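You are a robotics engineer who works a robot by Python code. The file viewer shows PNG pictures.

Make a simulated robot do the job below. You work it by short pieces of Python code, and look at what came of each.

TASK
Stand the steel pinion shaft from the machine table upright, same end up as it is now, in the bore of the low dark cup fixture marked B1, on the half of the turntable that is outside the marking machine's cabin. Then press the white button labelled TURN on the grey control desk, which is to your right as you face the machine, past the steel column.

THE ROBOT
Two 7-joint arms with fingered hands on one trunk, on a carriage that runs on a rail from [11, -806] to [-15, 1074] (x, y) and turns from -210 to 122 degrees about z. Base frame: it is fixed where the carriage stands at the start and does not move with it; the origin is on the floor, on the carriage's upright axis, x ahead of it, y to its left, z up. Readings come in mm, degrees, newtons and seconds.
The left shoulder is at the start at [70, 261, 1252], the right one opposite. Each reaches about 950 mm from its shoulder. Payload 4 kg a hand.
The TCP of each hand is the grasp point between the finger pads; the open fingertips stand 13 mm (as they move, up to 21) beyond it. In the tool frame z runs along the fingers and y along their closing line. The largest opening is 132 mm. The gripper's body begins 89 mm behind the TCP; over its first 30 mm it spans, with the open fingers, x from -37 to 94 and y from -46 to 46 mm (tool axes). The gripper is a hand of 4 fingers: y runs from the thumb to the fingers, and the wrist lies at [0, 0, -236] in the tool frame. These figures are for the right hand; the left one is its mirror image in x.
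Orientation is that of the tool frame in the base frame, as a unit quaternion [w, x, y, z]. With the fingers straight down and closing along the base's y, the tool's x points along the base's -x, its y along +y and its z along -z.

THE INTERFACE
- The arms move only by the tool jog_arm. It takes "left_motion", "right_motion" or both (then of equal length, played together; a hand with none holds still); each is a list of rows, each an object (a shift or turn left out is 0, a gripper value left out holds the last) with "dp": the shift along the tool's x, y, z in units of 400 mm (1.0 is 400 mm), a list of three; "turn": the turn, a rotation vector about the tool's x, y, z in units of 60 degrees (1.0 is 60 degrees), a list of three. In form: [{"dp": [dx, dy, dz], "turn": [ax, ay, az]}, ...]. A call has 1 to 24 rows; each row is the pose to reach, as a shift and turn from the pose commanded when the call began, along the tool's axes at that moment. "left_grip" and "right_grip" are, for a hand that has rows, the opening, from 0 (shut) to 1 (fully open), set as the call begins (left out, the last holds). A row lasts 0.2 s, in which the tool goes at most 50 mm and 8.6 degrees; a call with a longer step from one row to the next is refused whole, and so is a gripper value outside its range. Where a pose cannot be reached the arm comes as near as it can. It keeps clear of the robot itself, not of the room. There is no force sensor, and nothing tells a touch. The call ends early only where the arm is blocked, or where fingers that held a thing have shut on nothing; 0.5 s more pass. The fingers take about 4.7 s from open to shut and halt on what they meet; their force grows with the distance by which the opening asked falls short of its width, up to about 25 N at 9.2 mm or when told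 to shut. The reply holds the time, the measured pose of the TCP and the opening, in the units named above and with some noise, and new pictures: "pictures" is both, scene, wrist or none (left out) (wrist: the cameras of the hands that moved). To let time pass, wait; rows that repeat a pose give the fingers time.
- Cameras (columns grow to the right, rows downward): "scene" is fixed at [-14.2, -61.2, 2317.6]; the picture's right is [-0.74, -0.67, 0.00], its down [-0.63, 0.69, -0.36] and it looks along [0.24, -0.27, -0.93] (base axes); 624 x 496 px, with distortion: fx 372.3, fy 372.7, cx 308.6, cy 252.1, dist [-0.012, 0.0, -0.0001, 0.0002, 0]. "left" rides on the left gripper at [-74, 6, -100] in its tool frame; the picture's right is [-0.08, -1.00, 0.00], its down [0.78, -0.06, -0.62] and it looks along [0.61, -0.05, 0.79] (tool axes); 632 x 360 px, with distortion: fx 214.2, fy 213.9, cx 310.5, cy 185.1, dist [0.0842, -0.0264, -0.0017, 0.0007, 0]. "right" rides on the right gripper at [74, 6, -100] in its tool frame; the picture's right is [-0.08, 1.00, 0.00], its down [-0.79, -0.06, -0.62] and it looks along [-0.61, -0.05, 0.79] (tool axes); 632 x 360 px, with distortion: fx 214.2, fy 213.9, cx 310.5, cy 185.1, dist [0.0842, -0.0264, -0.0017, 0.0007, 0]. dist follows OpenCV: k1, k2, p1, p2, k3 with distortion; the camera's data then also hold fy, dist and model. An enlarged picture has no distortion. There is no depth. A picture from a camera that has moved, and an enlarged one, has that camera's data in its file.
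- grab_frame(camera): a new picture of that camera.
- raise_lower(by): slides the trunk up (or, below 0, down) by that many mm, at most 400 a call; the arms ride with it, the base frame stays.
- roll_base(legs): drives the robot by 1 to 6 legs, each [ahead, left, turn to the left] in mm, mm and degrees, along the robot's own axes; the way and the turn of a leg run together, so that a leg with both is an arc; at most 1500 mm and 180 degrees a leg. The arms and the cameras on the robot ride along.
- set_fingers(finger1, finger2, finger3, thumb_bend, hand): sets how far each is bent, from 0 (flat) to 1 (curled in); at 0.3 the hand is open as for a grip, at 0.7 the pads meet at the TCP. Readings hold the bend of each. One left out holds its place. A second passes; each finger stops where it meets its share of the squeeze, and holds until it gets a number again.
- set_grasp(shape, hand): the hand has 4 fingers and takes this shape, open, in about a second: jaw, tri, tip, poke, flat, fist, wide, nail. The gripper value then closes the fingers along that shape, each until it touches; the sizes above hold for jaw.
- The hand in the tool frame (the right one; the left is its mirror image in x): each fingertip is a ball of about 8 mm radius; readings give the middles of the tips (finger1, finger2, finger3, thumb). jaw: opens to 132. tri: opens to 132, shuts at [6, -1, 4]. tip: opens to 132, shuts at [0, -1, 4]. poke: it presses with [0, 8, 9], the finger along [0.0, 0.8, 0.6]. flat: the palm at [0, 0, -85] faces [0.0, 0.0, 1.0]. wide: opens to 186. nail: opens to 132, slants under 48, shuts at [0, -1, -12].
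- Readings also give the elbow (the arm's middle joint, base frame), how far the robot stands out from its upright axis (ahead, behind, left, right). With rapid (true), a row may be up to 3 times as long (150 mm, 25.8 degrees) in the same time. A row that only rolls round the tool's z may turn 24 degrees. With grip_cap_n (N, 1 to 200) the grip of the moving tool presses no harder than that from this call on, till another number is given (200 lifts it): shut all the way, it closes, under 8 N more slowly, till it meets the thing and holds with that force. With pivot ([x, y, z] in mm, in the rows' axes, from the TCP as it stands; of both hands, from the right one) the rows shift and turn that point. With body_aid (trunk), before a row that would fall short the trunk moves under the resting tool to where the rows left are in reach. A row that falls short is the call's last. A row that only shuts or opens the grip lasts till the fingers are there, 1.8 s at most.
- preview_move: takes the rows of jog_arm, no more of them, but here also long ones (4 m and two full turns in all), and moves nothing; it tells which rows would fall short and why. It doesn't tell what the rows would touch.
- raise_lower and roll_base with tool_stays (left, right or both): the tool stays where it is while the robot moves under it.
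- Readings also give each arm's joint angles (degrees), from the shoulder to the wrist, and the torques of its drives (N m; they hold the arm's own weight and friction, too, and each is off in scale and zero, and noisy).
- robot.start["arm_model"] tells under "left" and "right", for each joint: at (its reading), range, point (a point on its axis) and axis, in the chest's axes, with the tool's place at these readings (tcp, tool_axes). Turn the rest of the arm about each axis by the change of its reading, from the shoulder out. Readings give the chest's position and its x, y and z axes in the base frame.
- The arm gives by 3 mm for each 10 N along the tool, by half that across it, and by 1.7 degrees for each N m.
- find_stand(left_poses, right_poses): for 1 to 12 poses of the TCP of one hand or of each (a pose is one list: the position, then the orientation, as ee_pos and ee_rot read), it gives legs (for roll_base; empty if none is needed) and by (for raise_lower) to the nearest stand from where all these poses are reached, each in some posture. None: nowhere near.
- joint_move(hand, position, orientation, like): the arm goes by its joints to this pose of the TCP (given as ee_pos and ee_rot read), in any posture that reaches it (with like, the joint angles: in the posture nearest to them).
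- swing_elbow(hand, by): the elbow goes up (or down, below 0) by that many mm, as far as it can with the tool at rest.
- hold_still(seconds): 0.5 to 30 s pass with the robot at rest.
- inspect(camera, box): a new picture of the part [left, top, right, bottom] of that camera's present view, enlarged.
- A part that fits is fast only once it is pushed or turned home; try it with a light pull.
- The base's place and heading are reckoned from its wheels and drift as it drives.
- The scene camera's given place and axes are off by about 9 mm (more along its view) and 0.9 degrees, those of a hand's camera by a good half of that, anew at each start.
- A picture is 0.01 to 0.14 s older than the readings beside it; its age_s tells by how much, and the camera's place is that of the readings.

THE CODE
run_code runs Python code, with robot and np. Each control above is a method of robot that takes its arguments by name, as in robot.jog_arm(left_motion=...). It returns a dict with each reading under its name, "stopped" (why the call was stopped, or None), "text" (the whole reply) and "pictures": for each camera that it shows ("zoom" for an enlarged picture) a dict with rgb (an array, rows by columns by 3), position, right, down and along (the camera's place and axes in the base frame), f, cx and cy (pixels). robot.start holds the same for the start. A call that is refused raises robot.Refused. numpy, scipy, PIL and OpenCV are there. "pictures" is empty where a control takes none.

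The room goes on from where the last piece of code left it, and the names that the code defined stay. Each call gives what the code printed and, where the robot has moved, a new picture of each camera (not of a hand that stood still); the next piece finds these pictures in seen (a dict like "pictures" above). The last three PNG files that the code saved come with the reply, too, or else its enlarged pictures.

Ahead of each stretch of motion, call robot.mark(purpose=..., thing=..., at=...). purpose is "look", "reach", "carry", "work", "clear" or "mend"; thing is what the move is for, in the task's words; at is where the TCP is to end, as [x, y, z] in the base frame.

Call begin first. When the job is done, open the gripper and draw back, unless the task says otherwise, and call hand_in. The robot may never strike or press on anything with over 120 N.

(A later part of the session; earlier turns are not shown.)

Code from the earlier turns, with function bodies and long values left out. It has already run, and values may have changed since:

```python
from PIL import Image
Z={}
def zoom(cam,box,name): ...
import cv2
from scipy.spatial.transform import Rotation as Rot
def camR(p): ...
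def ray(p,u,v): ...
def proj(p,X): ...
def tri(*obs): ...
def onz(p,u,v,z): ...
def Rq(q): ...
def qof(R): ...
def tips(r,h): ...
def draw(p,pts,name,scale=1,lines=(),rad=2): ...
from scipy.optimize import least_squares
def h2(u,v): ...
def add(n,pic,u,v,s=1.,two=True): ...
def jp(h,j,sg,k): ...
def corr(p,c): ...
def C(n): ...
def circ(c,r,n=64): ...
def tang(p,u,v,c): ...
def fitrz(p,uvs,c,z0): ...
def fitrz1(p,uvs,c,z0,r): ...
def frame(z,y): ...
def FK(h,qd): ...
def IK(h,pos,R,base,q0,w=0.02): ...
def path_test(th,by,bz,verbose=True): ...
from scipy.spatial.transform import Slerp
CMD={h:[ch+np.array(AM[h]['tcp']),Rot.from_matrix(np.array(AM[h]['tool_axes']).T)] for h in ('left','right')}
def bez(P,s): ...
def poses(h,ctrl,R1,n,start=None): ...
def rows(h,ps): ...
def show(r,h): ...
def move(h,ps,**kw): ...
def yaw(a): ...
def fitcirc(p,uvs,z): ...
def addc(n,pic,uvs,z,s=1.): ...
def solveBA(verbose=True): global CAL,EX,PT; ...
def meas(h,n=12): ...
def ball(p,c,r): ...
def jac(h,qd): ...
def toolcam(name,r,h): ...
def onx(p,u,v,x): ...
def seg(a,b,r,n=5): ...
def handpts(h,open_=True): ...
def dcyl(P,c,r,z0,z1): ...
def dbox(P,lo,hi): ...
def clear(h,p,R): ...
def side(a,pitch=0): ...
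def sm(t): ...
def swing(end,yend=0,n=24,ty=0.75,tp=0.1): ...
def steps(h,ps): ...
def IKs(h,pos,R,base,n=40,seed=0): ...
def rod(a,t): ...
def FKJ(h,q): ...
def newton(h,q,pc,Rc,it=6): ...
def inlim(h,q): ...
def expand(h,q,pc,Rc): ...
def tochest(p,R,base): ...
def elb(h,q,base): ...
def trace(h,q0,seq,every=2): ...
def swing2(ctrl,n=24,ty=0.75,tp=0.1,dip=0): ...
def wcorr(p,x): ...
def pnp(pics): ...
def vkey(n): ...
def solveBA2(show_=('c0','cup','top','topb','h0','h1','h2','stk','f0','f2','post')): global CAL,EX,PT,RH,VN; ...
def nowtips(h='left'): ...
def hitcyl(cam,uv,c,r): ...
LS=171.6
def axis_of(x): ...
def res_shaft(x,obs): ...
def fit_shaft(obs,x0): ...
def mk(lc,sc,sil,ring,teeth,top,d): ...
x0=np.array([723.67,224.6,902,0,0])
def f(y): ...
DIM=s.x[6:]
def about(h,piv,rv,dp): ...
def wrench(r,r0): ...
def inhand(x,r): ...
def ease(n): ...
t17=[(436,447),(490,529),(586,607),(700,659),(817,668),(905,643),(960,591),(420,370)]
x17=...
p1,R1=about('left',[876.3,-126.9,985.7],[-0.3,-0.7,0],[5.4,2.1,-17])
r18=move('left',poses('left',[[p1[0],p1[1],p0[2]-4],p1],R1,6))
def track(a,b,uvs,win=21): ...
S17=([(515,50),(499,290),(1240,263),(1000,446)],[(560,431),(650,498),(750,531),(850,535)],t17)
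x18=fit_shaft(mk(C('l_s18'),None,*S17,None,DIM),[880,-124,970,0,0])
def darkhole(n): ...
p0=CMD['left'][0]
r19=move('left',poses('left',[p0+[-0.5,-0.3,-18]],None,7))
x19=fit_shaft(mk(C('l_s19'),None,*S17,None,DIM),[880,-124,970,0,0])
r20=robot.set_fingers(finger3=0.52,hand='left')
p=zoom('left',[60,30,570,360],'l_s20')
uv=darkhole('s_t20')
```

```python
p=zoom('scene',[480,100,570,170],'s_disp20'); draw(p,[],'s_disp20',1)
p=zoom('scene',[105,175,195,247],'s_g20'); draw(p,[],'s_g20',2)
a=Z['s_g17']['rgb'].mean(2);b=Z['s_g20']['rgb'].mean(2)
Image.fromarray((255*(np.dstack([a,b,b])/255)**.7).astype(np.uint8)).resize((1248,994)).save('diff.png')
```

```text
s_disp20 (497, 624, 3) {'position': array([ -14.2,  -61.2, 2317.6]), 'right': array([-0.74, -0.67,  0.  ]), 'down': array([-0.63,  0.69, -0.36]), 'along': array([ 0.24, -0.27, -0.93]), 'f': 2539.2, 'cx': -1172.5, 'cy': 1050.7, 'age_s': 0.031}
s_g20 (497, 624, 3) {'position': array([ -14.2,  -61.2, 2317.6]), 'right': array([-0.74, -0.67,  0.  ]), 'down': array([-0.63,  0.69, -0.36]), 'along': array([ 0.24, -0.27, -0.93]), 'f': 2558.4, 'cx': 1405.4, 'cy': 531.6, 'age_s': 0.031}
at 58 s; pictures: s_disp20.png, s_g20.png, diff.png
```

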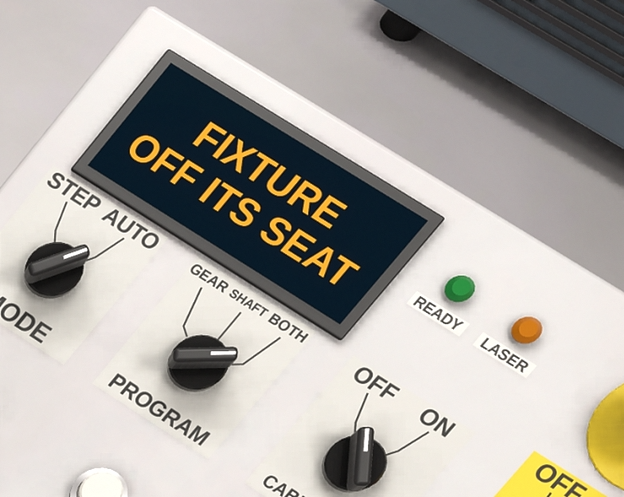

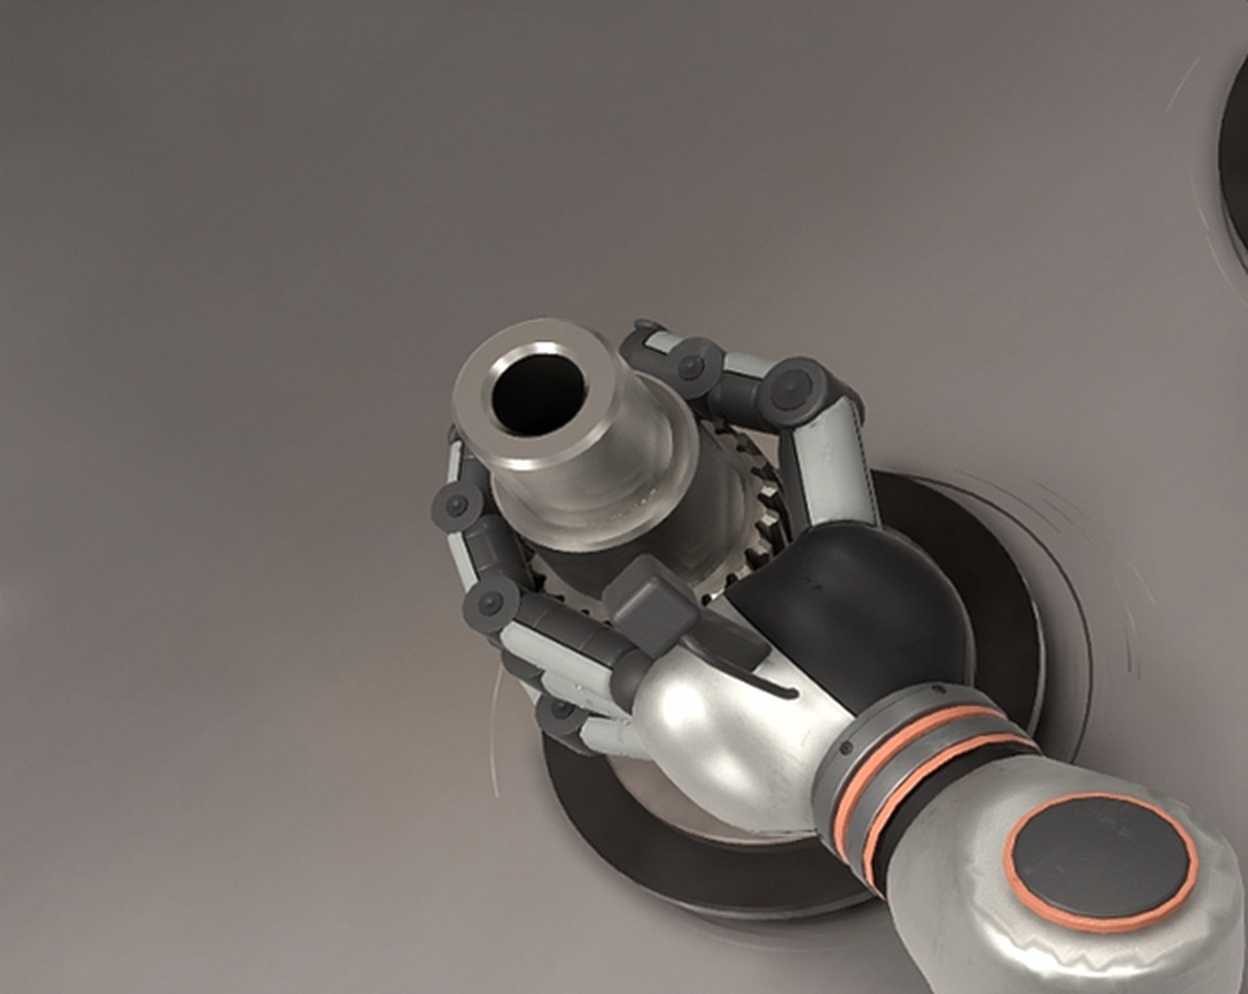

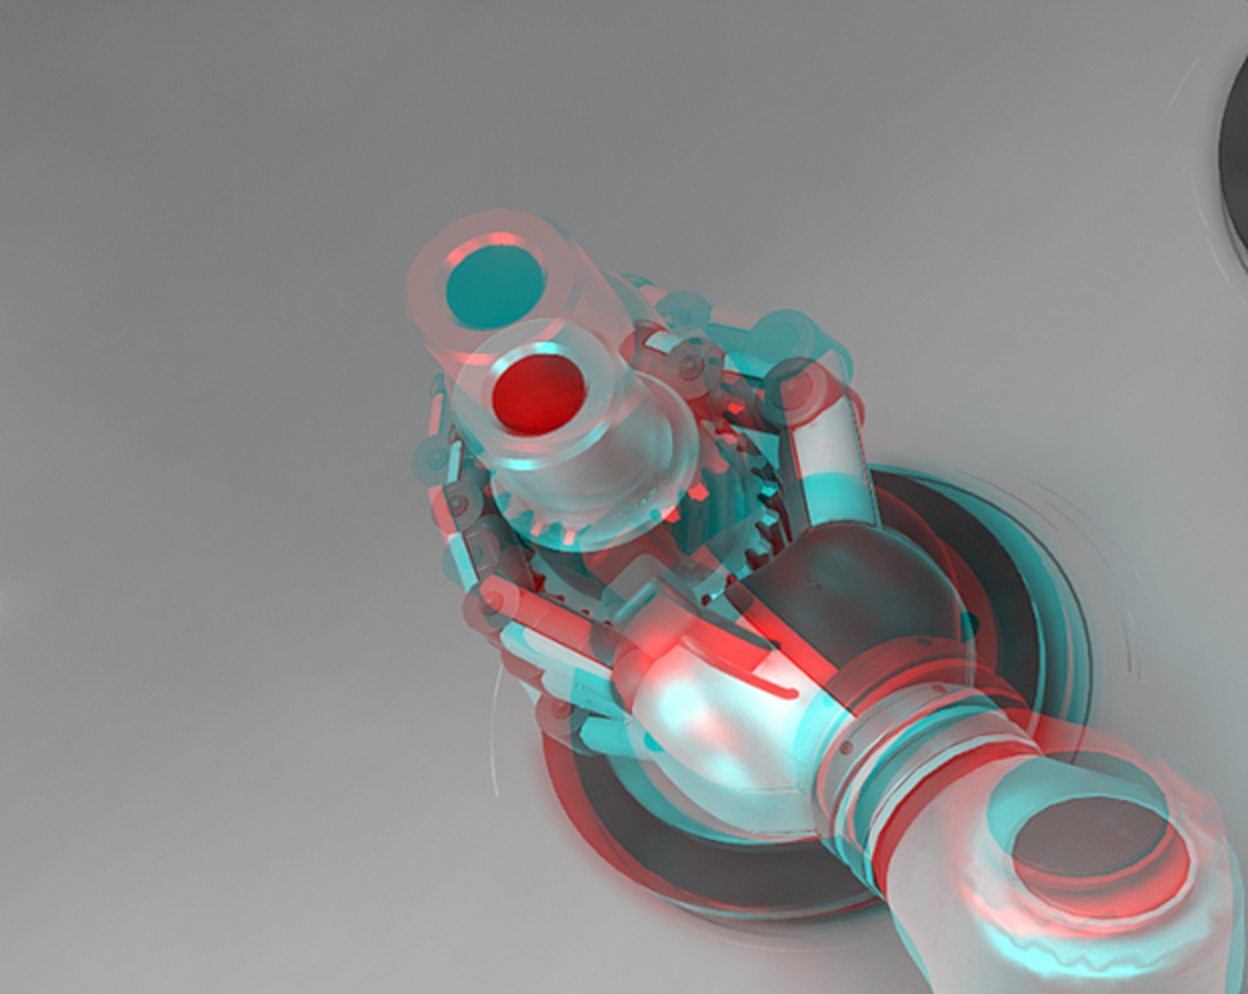

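```python
from scipy.ndimage import map_coordinates,gaussian_filter
def edgefit(name,c,r,z,angs,span=4,sign=1):
    cam=C(name);g=gaussian_filter(Z[name]['rgb'].mean(2),.8);c=np.array(c[:2],float)
    for it in range(3):
        Q=[]
        for a in np.radians(angs):
            rr=np.linspace(r-span,r+span,81);P=np.c_[c[0]+rr*np.cos(a),c[1]+rr*np.sin(a),np.full(81,z)];uv=proj(cam,P)
            v=np.gradient(map_coordinates(g,[uv[:,1],uv[:,0]],order=3))*sign;Q.append(P[np.argmax(v),:2])
        Q=np.array(Q);s=least_squares(lambda x:np.linalg.norm(Q-x[:2],axis=1)-x[2],[*c,r],loss='soft_l1',f_scale=.2);c=s.x[:2];r=s.x[2];span=1.2
    return s.x,np.median(np.abs(s.fun))
print(fitcirc(C('s_g17'),[(570,720),(600,815),(700,892),(800,908),(1068,670),(1040,570),(960,488),(880,464)],914))
print(fitcirc(C('s_g20'),[(542,745),(580,825),(680,894),(790,908),(1039,670),(1015,575),(940,496),(880,472)],914))
angs=np.r_[np.arange(88,150,4),np.arange(228,290,4)]
print(edgefit('s_g17',[881.7,-124.8],74,914,angs,2),edgefit('s_g20',[887.5,-118.5],74,914,angs,2))
o=[('sil',C('l_s20'),[(553,30),(533,210),(1140,45),(910,326)],23.4,0,.3),('circ',C('l_s20'),[(487,620),(549,667),(626,684),(692,682),(748,657),(792,618),(815,570)],DIM[2],DIM[3],.2),
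   ('ring',C('l_s20'),[(520,361),(600,420),(700,460),(780,472),(850,462)],28.6,132.5,.5),('circ',C('s_t20'),[(365,385),(465,305),(529,365),(430,448)],14.43,LS,.5)]
x20=fit_shaft(o,[887,-119,929,0,0])
p=zoom('left',[290,280,430,360],'l_c20'); Image.fromarray((255*(p['rgb']/255.)**.6).astype(np.uint8)).resize((1264,714)).save('l_c20.png')
```

```text
(array([ 881.15, -125.1 ,  914.  ]), np.float64(74.27457078757753), array([ 0.29, -0.14, -0.44,  0.18,  1.02, -1.22,  0.01,  0.3 ]))
(array([ 886.94, -118.93,  914.  ]), np.float64(73.98994729513913), array([ 1.05, -0.52, -0.96,  0.42,  0.97, -0.64, -0.33,  0.01]))
(array([ 880.87, -125.05,   74.88]), np.float64(0.05974586377881508)) (array([ 886.56, -118.77,   74.84]), np.float64(0.05504473492384676))
foot [ 885.66 -119.85  925.71] tilt x,y [0.42 0.41] top [ 886.91 -118.63 1097.3 ] lowest 925.4972566637197 
 res [ 0.24 -0.09 -0.06 -0.51 -0.23  1.57 -1.26 -0.59 -1.7  -0.12  1.21 -2.15 -1.05 -1.   -1.44 -2.2   3.77  4.26 -2.09 -3.5 ]
l_c20 (357, 632, 3) {'position': array([ 831.6, -101.2, 1086.7]), 'right': array([ 0.01, -0.97,  0.23]), 'down': array([-0.66, -0.18, -0.73]), 'along': array([ 0.75, -0.15, -0.64]), 'f': 996.8, 'cx': 94.0, 'cy': -428.2, 'age_s': 0.043}
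at 58 s; pictures: l_c20.png
```

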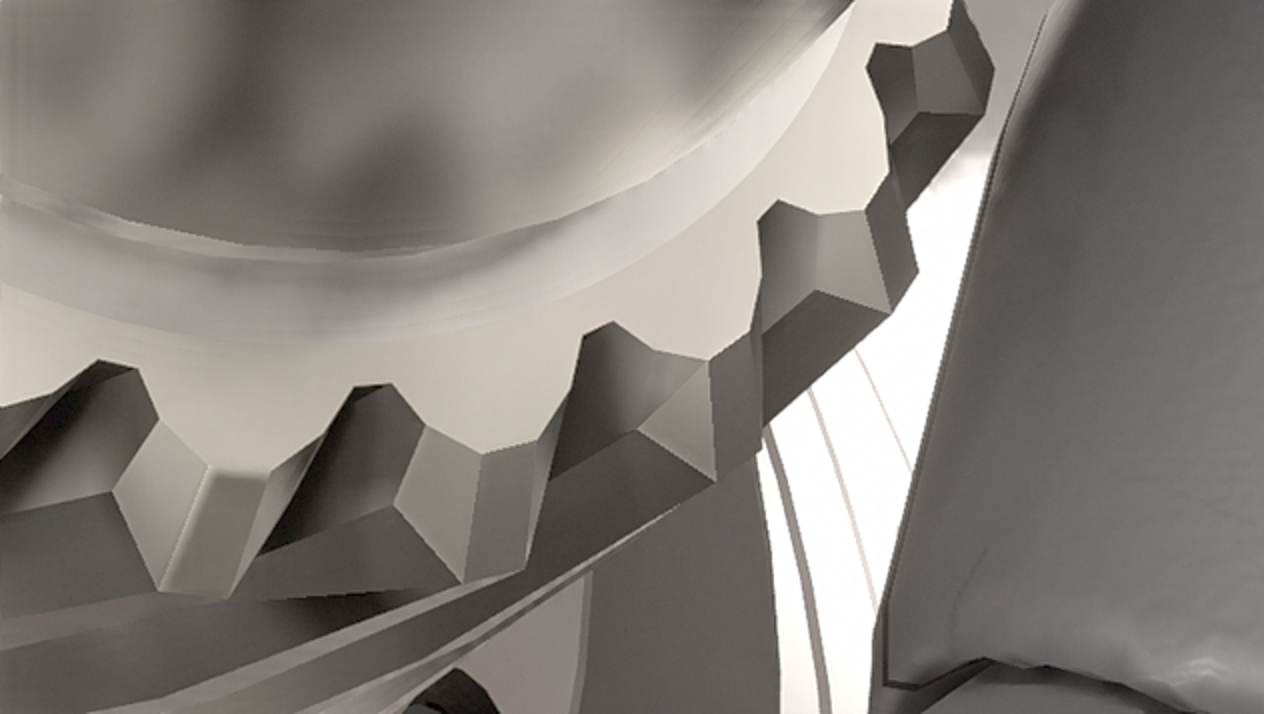

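```python
SEAT=edgefit('s_g17',[881.7,-124.8],74,914,angs,2)[0][:2]
def cupoff(n,guess):
    p=robot.inspect(camera='scene',box=[105,175,195,247])['pictures']['zoom'];Z[n]=p;draw(p,[],n,2)
    best=None
    for t in np.linspace(-.3,1.1,8):
        x,e=edgefit(n,SEAT+t*np.array(guess),74.85,914,angs,2)
        sc=e+abs(x[2]-74.86)
        if best is None or sc<best[0]:best=(sc,x)
    print('cup off seat',best[1][:2]-SEAT,'r',best[1][2],best[0]);return best[1][:2]-SEAT
p0=CMD['left'][0];robot.mark(purpose='mend',thing='cup fixture B1',at=(p0+[-7,-7,0]).tolist())
r21=move('left',poses('left',[p0+[-7,-7,0]],None,6));wrench(r21,r20)
off=cupoff('s_g21',[5.7,6.3])
```

```text
t 59.8 stopped None
  left ee_pos [922.7, -123.1, 1011.2]
  left ee_rot [0.683, -0.055, 0.726, -0.061]
  left width 41.1
  left bend [0.64, 0.6, 0.53, 0.56]
  left fingertips [[-22.6, 16.8, 6.0], [-1.1, 24.4, 6.3], [23.1, 36.5, 5.1], [0.6, -33.8, 4.1]]
  left joint angles [30.0, 77.1, -60.7, 96.4, -18.3, -79.0, -143.1]
  left joint torques [10.84, 9.39, 6.32, 4.64, -2.01, 1.36, 0.02]
  left elbow [603.3, 189.8, 1130.1]
  cmd [ 922.67 -129.   1001.29] tool z [99.81 -1.34 -5.99] base [-1.8, -1.0, -60.1] [1.2, 1.8, 1217.5]
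wrench [-7.77 -8.24 -5.01] [-0.05 -1.26  0.79]
cup off seat [5.09 5.46] r 74.83261018188294 0.06372609581804767
at 60 s; pictures: scene, left, s_g21.png
```

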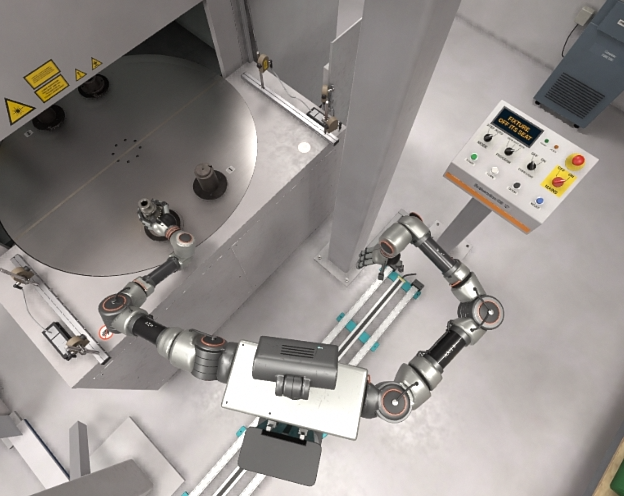

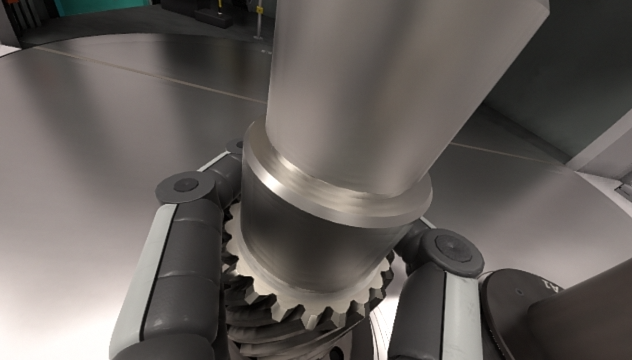

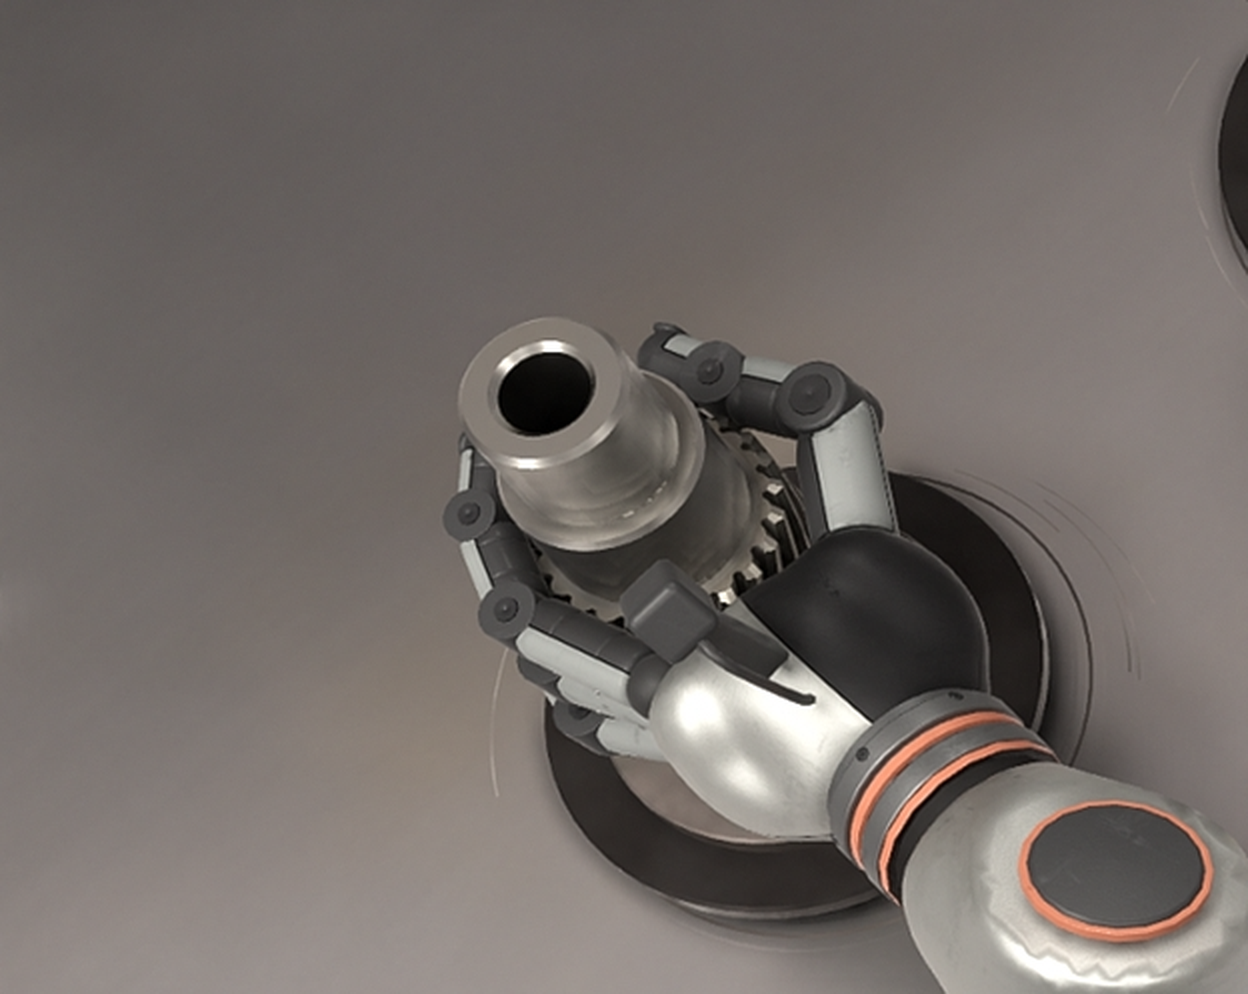

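```python
p0=CMD['left'][0]
r22=move('left',poses('left',[p0+[-5,-5.4,0]],None,5));wrench(r22,r20)
off=cupoff('s_g22',[5.7,6.3])
```

```text
t 60.9 stopped None
  left ee_pos [918.6, -127.7, 1010.2]
  left ee_rot [0.684, -0.053, 0.725, -0.061]
  left width 41.9
  left bend [0.63, 0.59, 0.53, 0.56]
  left fingertips [[-23.0, 17.3, 6.7], [0.1, 25.5, 5.9], [23.1, 36.5, 5.1], [0.6, -33.8, 4.1]]
  left joint angles [30.1, 76.5, -60.6, 97.0, -18.4, -79.9, -143.6]
  left joint torques [12.04, 7.98, 6.68, 4.37, -1.97, 1.64, -0.06]
  left elbow [606.4, 187.3, 1128.1]
  cmd [ 917.67 -134.4  1001.29] tool z [99.83 -1.59 -5.69] base [-1.8, -1.1, -60.1] [1.1, 1.9, 1217.5]
wrench [ -4.21 -15.06  -5.86] [ 0.14 -1.42  2.06]
cup off seat [1.55 1.42] r 74.8563626547688 0.07302996700186526
at 61 s; pictures: scene, left, s_g22.png
```

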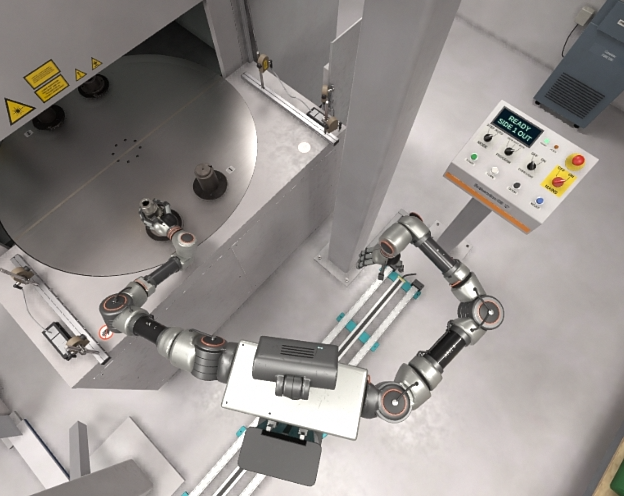

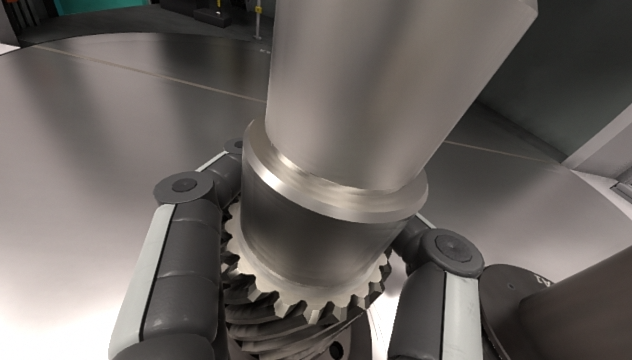

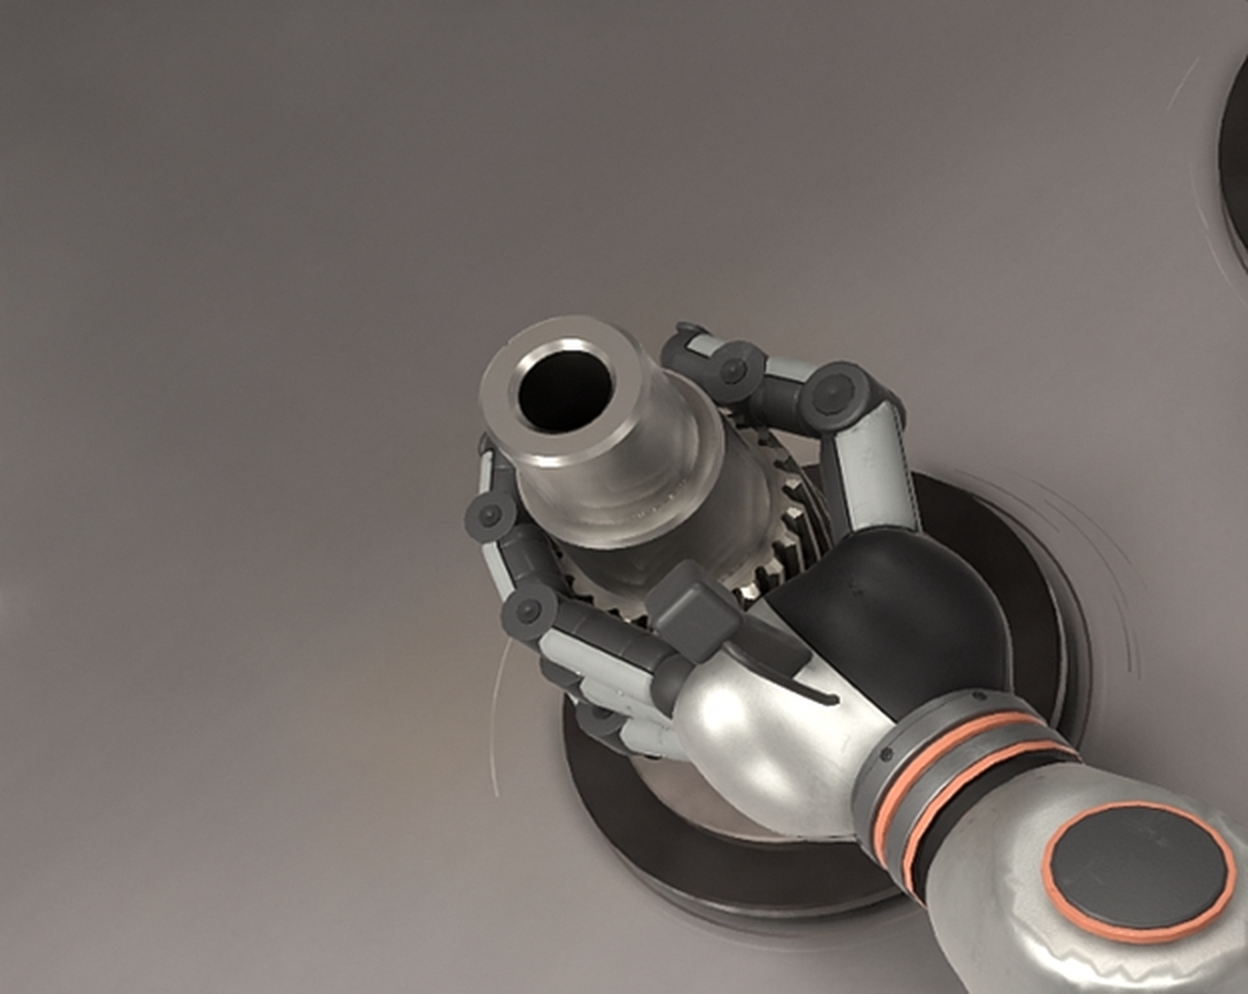

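```python
p0=CMD['left'][0]
r23=move('left',poses('left',[p0+[-1.9,-1.7,0]],None,3))
off=cupoff('s_g23',[3,3])
if np.linalg.norm(off)<1.2:
    robot.mark(purpose='clear',thing='steel pinion shaft',at=[550,-320,1050])
    p0=CMD['left'][0]
    r24=move('left',poses('left',[p0+[3,10,0]],None,4),left_grip=1.0)
```

```text
t 61.7 stopped None
  left ee_pos [916.4, -130.6, 1010.9]
  left ee_rot [0.684, -0.053, 0.725, -0.061]
  left width 42.4
  left bend [0.63, 0.59, 0.53, 0.56]
  left fingertips [[-23.4, 18.7, 7.2], [0.1, 25.5, 5.9], [23.1, 36.5, 5.1], [0.6, -33.8, 4.1]]
  left joint angles [30.3, 76.1, -60.6, 97.1, -18.5, -80.4, -144.0]
  left joint torques [12.06, 7.95, 6.9, 4.38, -2.05, 1.61, -0.07]
  left elbow [603.6, 185.2, 1127.7]
  cmd [ 915.77 -136.1  1001.29] tool z [99.83 -1.59 -5.69] base [-1.8, -1.1, -60.1] [1.1, 1.9, 1217.5]
cup off seat [-0.18 -1.3 ] r 74.8752206925996 0.07520124670520545
at 62 s; pictures: scene, s_g23.png
```

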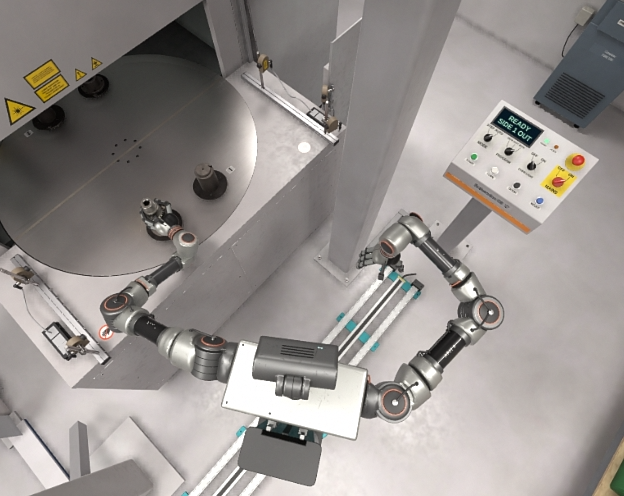

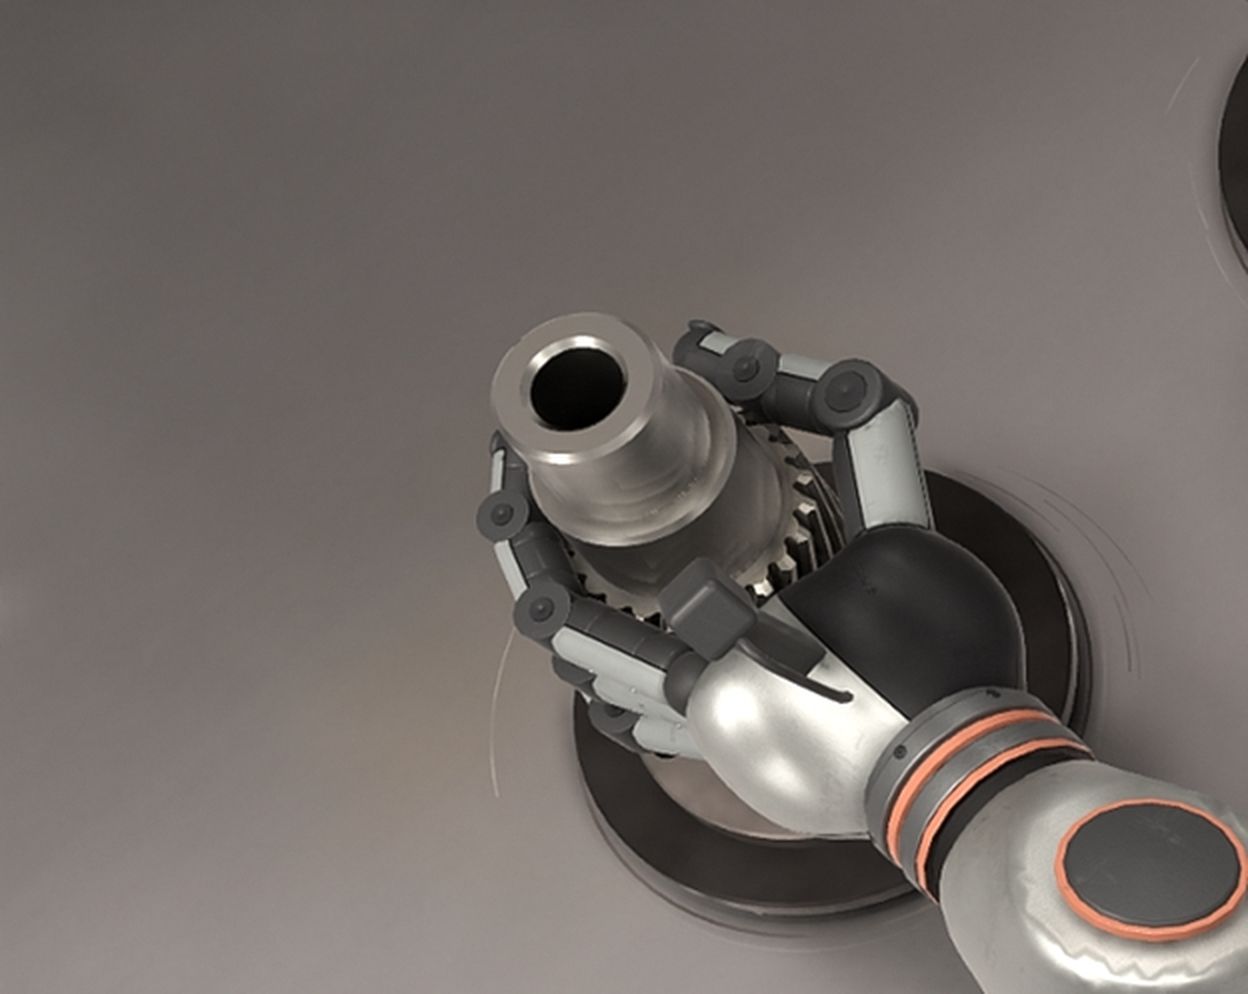

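```python
robot.mark(purpose='clear',thing='steel pinion shaft',at=[550,-320,1050])
p0=CMD['left'][0]
r24=move('left',poses('left',[p0+[3,10,0]],None,4),left_grip=1.0)
```

```text
t 63.8 stopped None
  left ee_pos [917.8, -125.7, 1000.8]
  left ee_rot [0.681, -0.055, 0.728, -0.057]
  left width 132.1
  left bend [0.3, 0.3, 0.3, 0.3]
  left fingertips [[-23.5, 73.7, 4.9], [0.8, 74.0, 5.2], [23.7, 74.5, 6.7], [0.3, -75.3, 3.7]]
  left joint angles [29.6, 76.1, -60.9, 96.2, -18.4, -80.0, -142.9]
  left joint torques [11.65, 15.77, 7.35, -0.54, -1.11, -0.61, -0.11]
  left elbow [602.5, 182.3, 1125.9]
  cmd [ 918.77 -126.1  1001.29] tool z [99.78 -0.81 -6.6 ] base [-1.8, -1.1, -60.1] [0.5, 0.5, 1217.3]
at 64 s; pictures: scene, left
```

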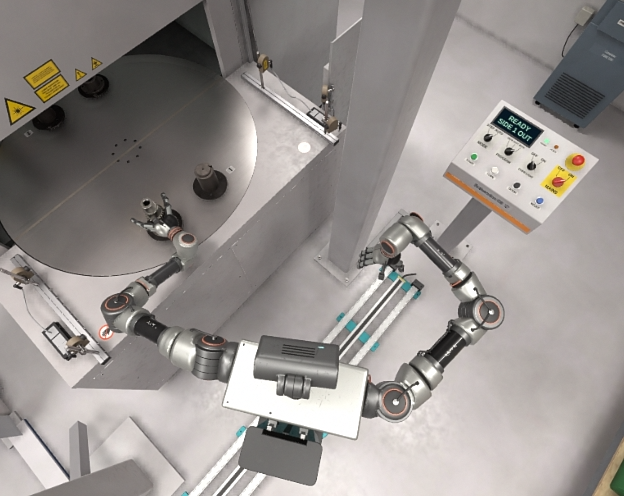

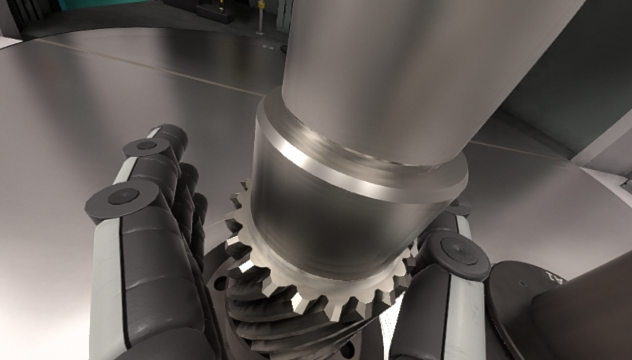

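```python
off=cupoff('s_g24',[0,-1]);print(nowtips())
SH=np.array([881.5,-126.])
p0,R0=CMD['left']
def retreat(end,yend,n=24):
    P=poses('left',[[740,-126,1001],[690,-130,1020],[650,-230,1030],end],None,n);out=[]
    for i,(p,_) in enumerate(P):
        t=np.clip(((i+1)/n-.27)/.73,0,1);s=sm(t)
        out.append((p,Slerp([0,1],Rot.concatenate([R0,side(yend,10)]))(s)))
    return out
for end,ye in[([540,-330,1020],-70),([560,-320,1020],-60),([520,-340,1000],-75)]:
    q=retreat(end,ye);cl=[clear('left',p,R) for p,R in q];print(steps('left',q),{k:float(min(c[k] for c in cl)) for k in cl[0]})
    print(robot.preview_move(left_motion=rows('left',q))['text'])
    c=trace('left',r24['left_joint angles'],[(p,R,(0,0,-60.1,1217)) for p,R in q],every=12)
print('button',tri((C('s_desk'),208,267),(C('r_desk2'),*h2(374,333))),'start',tri((C('s_desk'),141,221),(C('r_desk2'),*h2(767,411))))
p=zoom('scene',[290,50,370,150],'s_rs'); draw(p,[],'s_rs',2)
```

```text
cup off seat [-0.08 -1.22] r 74.88777712182078 0.08828660622138784
[[-22.9   73.42   4.16]
 [ -0.53  72.95   4.56]
 [ 22.67  73.63   5.02]
 [ -0.73 -76.97   2.82]]
(np.float64(27.57082345217262), np.float64(5.3008164887786435)) {'shaft': 12.0, 'post': 417.0, 'sens': 382.0, 'prof': 396.0, 'table': 42.0}
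every row is in reach
left fingertips at the last pose, as now bent (base frame): [[611.0, -313.0, 1043.0], [610.0, -309.0, 1020.0], [609.0, -306.0, 997.0], [469.0, -359.0, 1020.0]]
12 [ 698. -166. 1016.]
     30 [ -13.   60.  -21.  129.  -41.  -84. -170.] [ 527.  241. 1018.] .. [  92.   78. -144.  132.  -26. -102. -135.] [ 622.  166. 1195.]
24 [ 540. -330. 1020.]
     23 [ 100.   73. -146.  131.  -44.  -58. -144.] [ 630.  132. 1214.] .. [  15.   72.  -52.  132.  -36.  -46. -172.] [ 589.  196. 1090.]
(np.float64(26.305374977462463), np.float64(4.571430638813786)) {'shaft': 12.0, 'post': 419.0, 'sens': 384.0, 'prof': 396.0, 'table': 42.0}
every row is in reach
left fingertips at the last pose, as now bent (base frame): [[627.0, -291.0, 1042.0], [625.0, -287.0, 1020.0], [624.0, -285.0, 997.0], [495.0, -361.0, 1020.0]]
12 [ 707. -160. 1015.]
     30 [ -12.   59.  -20.  128.  -40.  -86. -170.] [ 526.  237. 1013.] .. [  92.   78. -143.  131.  -23. -104. -135.] [ 622.  164. 1195.]
24 [ 560. -320. 1020.]
     20 [  25.   72.  -65.  134.  -35.  -61. -170.] [ 597.  177. 1093.] .. [  99.   69. -147.  134.  -36.  -71. -146.] [ 633.  111. 1214.]
(np.float64(28.894376250099615), np.float64(5.666508042636748)) {'shaft': 12.0, 'post': 419.0, 'sens': 384.0, 'prof': 396.0, 'table': 42.0}
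every row is in reach
left fingertips at the last pose, as now bent (base frame): [[593.0, -329.0, 1023.0], [592.0, -326.0, 1000.0], [591.0, -323.0, 977.0], [446.0, -363.0, 1000.0]]
12 [ 689. -172. 1016.]
     30 [ -12.   59.  -22.  130.  -42.  -84. -170.] [ 527.  238. 1015.] .. [  93.   77. -146.  133.  -26. -103. -135.] [ 624.  158. 1196.]
24 [ 520. -340. 1000.]
     23 [  13.   70.  -51.  129.  -40.  -40. -171.] [ 583.  194. 1073.] .. [  97.   70. -145.  128.  -49.  -55. -140.] [ 632.  116. 1208.]
button (array([    9.68, -1247.93,   964.2 ]), [1.6, 1.6]) start (array([  113.72, -1250.63,   961.93]), [1.9, 1.9])
s_rs (497, 624, 3) {'position': array([ -14.2,  -61.2, 2317.6]), 'right': array([-0.74, -0.67,  0.  ]), 'down': array([-0.63,  0.69, -0.36]), 'along': array([ 0.24, -0.27, -0.93]), 'f': 1839.4, 'cx': 206.0, 'cy': 1000.9, 'age_s': 0.035}
at 64 s; pictures: scene, s_g24.png, s_rs.png
```

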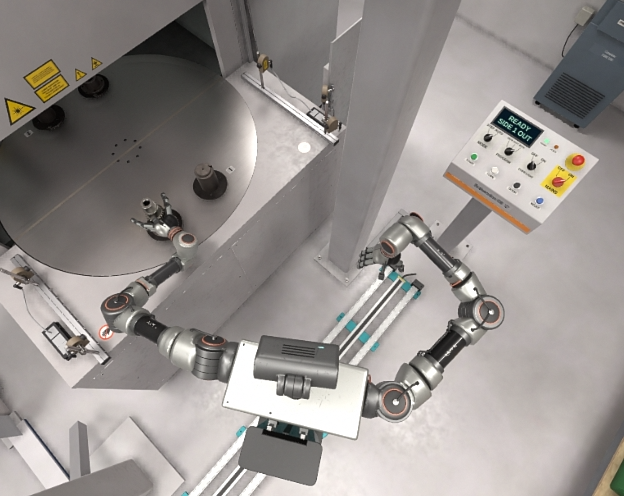

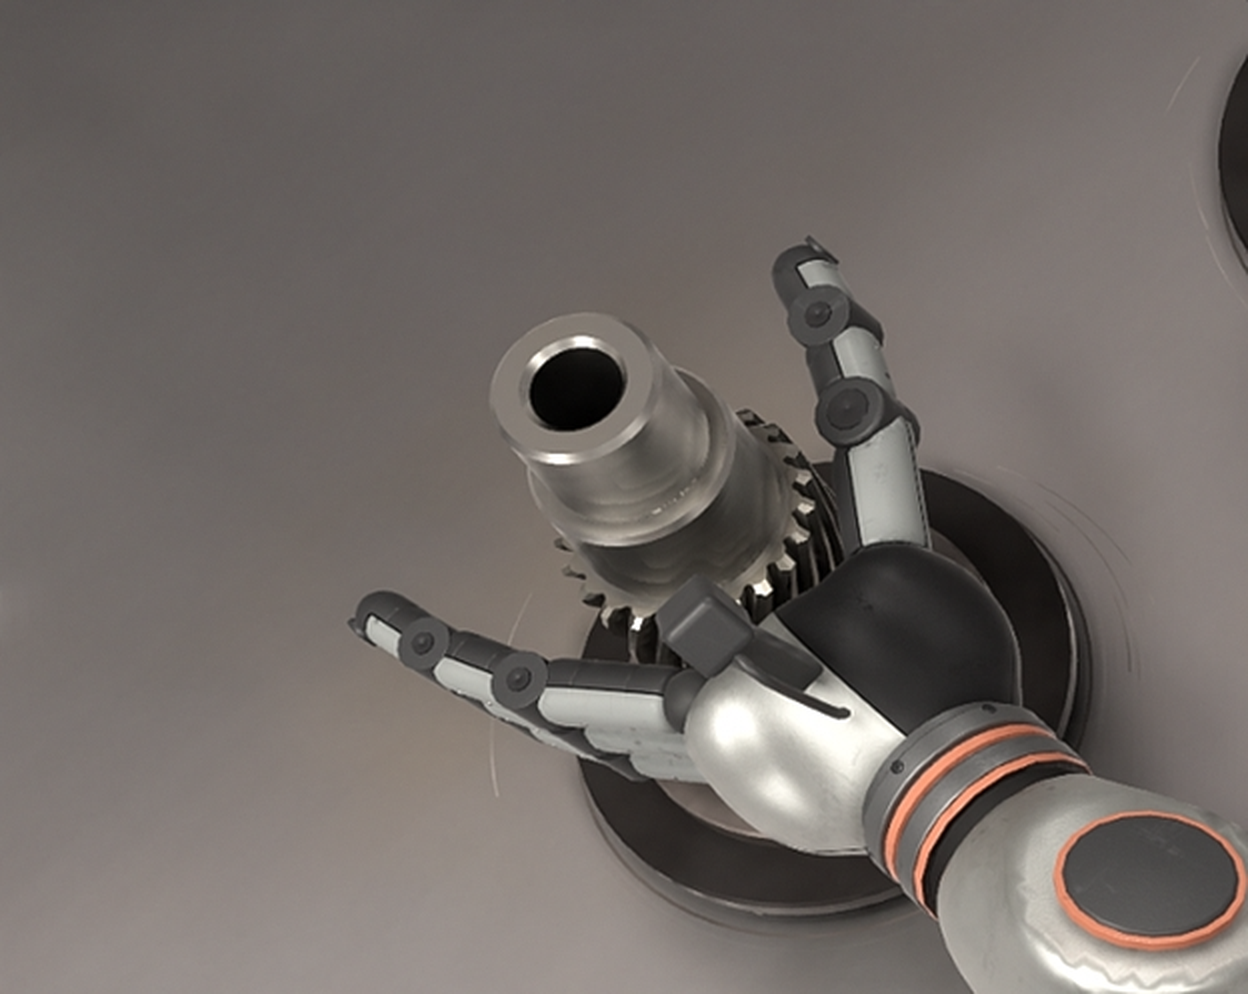

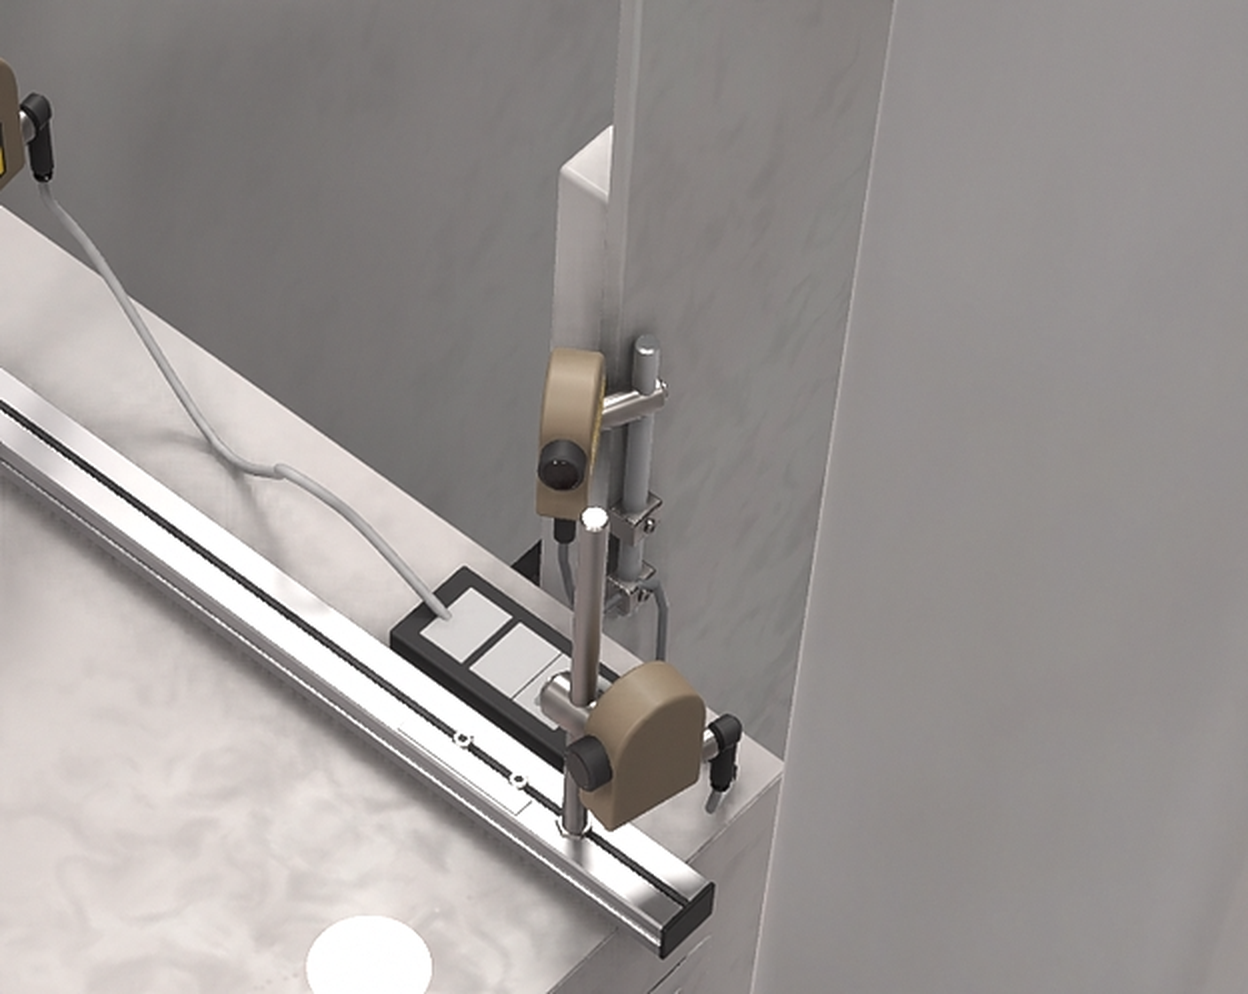

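```python
print('right lens',onz(C('s_rs'),*h2(583,765),1035),'post foot',onz(C('s_rs'),*h2(574,828),928))
def retreat(end,R1,n=24):
    P=poses('left',[[720,-126,1001],[660,-135,1025],[540,-220,1020],end],None,n);out=[]
    for i,(p,_) in enumerate(P):
        t=np.clip(((i+1)/n-.25)/.7,0,1);s=1-(1-t)**1.6
        out.append((p,Slerp([0,1],Rot.concatenate([R0,R1]))(s)))
    return out
for end,ye,pi,ro in[([480,-270,900],-70,20,0),([480,-270,900],-70,20,25),([480,-270,900],-70,20,-25),([470,-270,870],-70,35,-20)]:
    q=retreat(end,side(ye,pi)*Rot.from_euler('z',ro,degrees=True));cl=[clear('left',p,R) for p,R in q];print(steps('left',q),{k:float(min(c[k] for c in cl)) for k in cl[0]})
    print(robot.preview_move(left_motion=rows('left',q))['text'])
    c=trace('left',r24['left_joint angles'],[(p,R,(0,0,-60.1,1217)) for p,R in q],every=8)
```

```text
right lens [ 655.43 -879.61 1035.  ] post foot [ 689.71 -918.86  928.  ]
(np.float64(30.82612834429583), np.float64(6.8895235457055675)) {'shaft': 12.0, 'post': 356.0, 'sens': 320.0, 'prof': 344.0, 'table': 42.0}
every row is in reach
left fingertips at the last pose, as now bent (base frame): [[553.0, -256.0, 921.0], [550.0, -249.0, 899.0], [548.0, -243.0, 877.0], [409.0, -299.0, 899.0]]
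8 [ 783. -130. 1005.]
     35 [ -18.   56.   -5.  120.  -36.  -74. -171.] [ 510.  254. 1007.] .. [  96.   85. -143.  122.  -22.  -90. -135.] [ 608.  208. 1197.]
16 [ 563. -209.  986.]
     32 [ -34.   74.  -17.  142.  -42.  -61. -169.] [ 550.  279. 1106.] .. [  89.   87. -147.  141.  -45.  -71. -151.] [ 602.  221. 1190.]
     15 [ -66.   97.    6.  141.  -45.  -74. -146.] [ 611.  202. 1210.] .. [ -61.  146.  -24.  143.  -35. -102. -101.] [ 589.  -63. 1339.]
24 [ 480. -270.  900.]
     22 [  -1.   68.  -55.  132.  -47.  -50. -171.] [ 560.  224. 1055.] .. [  79.   67. -146.  131.  -49.  -69. -144.] [ 629.  106. 1161.]
(np.float64(30.82612834429583), np.float64(7.8702840946240995)) {'shaft': 12.0, 'post': 352.0, 'sens': 316.0, 'prof': 336.0, 'table': 42.0}
every row is in reach
left fingertips at the last pose, as now bent (base frame): [[541.0, -271.0, 948.0], [547.0, -261.0, 928.0], [554.0, -252.0, 908.0], [412.0, -286.0, 869.0]]
8 [ 783. -130. 1005.]
     35 [ -19.   57.   -7.  119.  -39.  -74. -172.] [ 514.  257. 1014.] .. [  98.   84. -147.  121.  -25.  -92. -137.] [ 610.  202. 1198.]
16 [ 563. -209.  986.]
     23 [  87.   86. -147.  139.  -49.  -72. -167.] [ 603.  219. 1189.] .. [  -5.   86.  -52.  139.  -49.  -68. -172.] [ 589.  241. 1166.]
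     13 [ -64.  101.    1.  139.  -49.  -77. -160.] [ 617.  183. 1221.] .. [ -63.  145.  -23.  141.  -37. -105. -121.] [ 595.  -59. 1325.]
24 [ 480. -270.  900.]
     2 [  75.   69. -140.  131.  -49.  -67. -171.] [ 626.  118. 1153.] .. [  78.   68. -144.  131.  -49.  -69. -170.] [ 629.  109. 1160.]
(np.float64(30.82612834429583), np.float64(6.520017908117807)) {'shaft': 12.0, 'post': 361.0, 'sens': 325.0, 'prof': 354.0, 'table': 32.0}
every row is in reach
left fingertips at the last pose, as now bent (base frame): [[552.0, -245.0, 889.0], [540.0, -241.0, 870.0], [529.0, -239.0, 850.0], [419.0, -307.0, 930.0]]
8 [ 783. -130. 1005.]
     36 [ -17.   54.   -4.  121.  -33.  -75. -171.] [505. 249. 998.] .. [  99.   86. -145.  124.  -20.  -90. -132.] [ 607.  210. 1199.]
16 [ 563. -209.  986.]
     34 [ -33.   66.  -13.  144.  -35.  -59. -162.] [ 521.  291. 1066.] .. [  88.   87. -145.  143.  -40.  -70. -134.] [ 600.  224. 1190.]
     15 [ -65.   96.    7.  143.  -40.  -72. -131.] [ 607.  210. 1206.] .. [-57. 143. -24. 144. -35. -97. -85.] [ 593.  -41. 1350.]
24 [ 480. -270.  900.]
     29 [ -21.   53.  -30.  133.  -39.  -41. -168.] [483. 264. 987.] .. [  78.   68. -144.  131.  -49.  -69. -120.] [ 628.  110. 1159.]
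(np.float64(32.21823493273645), np.float64(6.8185294777419685)) {'shaft': 12.0, 'post': 373.0, 'sens': 338.0, 'prof': 372.0, 'table': 35.0}
left hand would fall short: row 13, 14, 15, 16, 17, 18, 19, 22, 23, 24 (row 13: joint 4 at its end (1 is at the shoulder); short by 29.0 mm and 5.0 degrees; another posture of the arm reaches the last pose; with body_aid the robot looks for a place from which the rows are in reach)
left fingertips at the last pose, as now bent (base frame): [[542.0, -245.0, 865.0], [531.0, -236.0, 847.0], [519.0, -228.0, 829.0], [408.0, -311.0, 890.0]]
8 [ 776. -131. 1006.]
     35 [ -17.   59.   -7.  123.  -29.  -79. -171.] [ 522.  250. 1020.] .. [ 101.   86. -146.  125.  -17.  -90. -136.] [ 607.  210. 1200.]
13 [ 626. -172. 1003.]
at 64 s; pictures: scene
```

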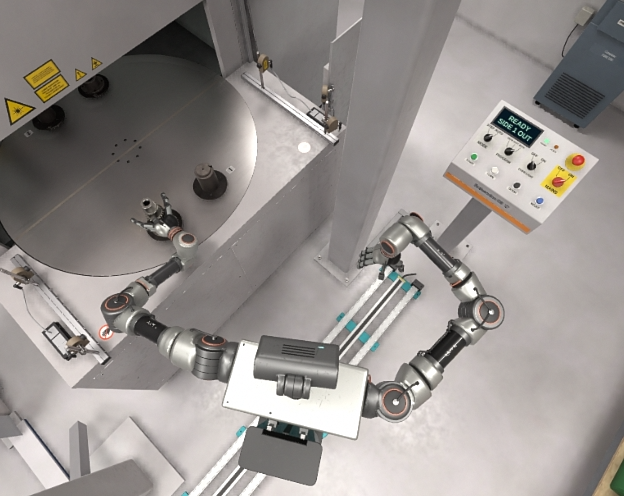

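```python
q=retreat([490,-275,910],side(-70,15)*Rot.from_euler('z',-25,degrees=True))
cl=[clear('left',p,R) for p,R in q];print(steps('left',q),{k:float(min(c[k] for c in cl)) for k in cl[0]})
pv=robot.preview_move(left_motion=rows('left',q));print(pv['text'])
if 'every row is in reach' in pv['text']:
    robot.mark(purpose='clear',thing='steel pinion shaft',at=[490,-275,910])
    r25=move('left',q)
    off=cupoff('s_g25',[0,-1])
    uv=darkhole('s_g25');print('top hole: off axis, z',tang(C('s_g25'),*uv,PT['cup'][:2]+off))
```

```text
(np.float64(30.257162606494497), np.float64(6.502985176627007)) {'shaft': 12.0, 'post': 356.0, 'sens': 320.0, 'prof': 346.0, 'table': 30.0}
every row is in reach
left fingertips at the last pose, as now bent (base frame): [[562.0, -251.0, 899.0], [551.0, -249.0, 879.0], [540.0, -248.0, 859.0], [428.0, -310.0, 941.0]]
t 69.0 stopped None
  left ee_pos [488.9, -275.1, 910.4]
  left ee_rot [0.413, 0.305, 0.732, -0.448]
  left width 132.1
  left bend [0.3, 0.3, 0.3, 0.3]
  left fingertips [[-23.5, 73.7, 4.9], [0.0, 74.2, 5.2], [23.7, 74.5, 6.7], [-0.1, -76.1, 2.9]]
  left joint angles [14.8, 72.2, -72.7, 128.3, -55.4, -53.6, -133.0]
  left joint torques [6.96, 11.15, 4.22, 4.0, -0.9, -0.35, -0.09]
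  left elbow [584.0, 198.8, 1080.6]
  cmd [ 490. -275.  910.] tool z [ 33.13 -90.77 -25.75] base [-1.8, -1.1, -60.1] [0.0, -1.2, 1218.5]
cup off seat [-0.05 -1.22] r 74.90068521921671 0.0955958303649993
Traceback (most recent call last):
  File "code68", line 9, in <module>
    uv=darkhole('s_g25');print('top hole: off axis, z',tang(C('s_g25'),*uv,PT['cup'][:2]+off))
                                                       ~~~~^^^^^^^^^^^^^^^^^^^^^^^^^^^^^^^^^^
TypeError: Value after * must be an iterable, not NoneType
at 69 s; pictures: scene, left, s_g25.png
```

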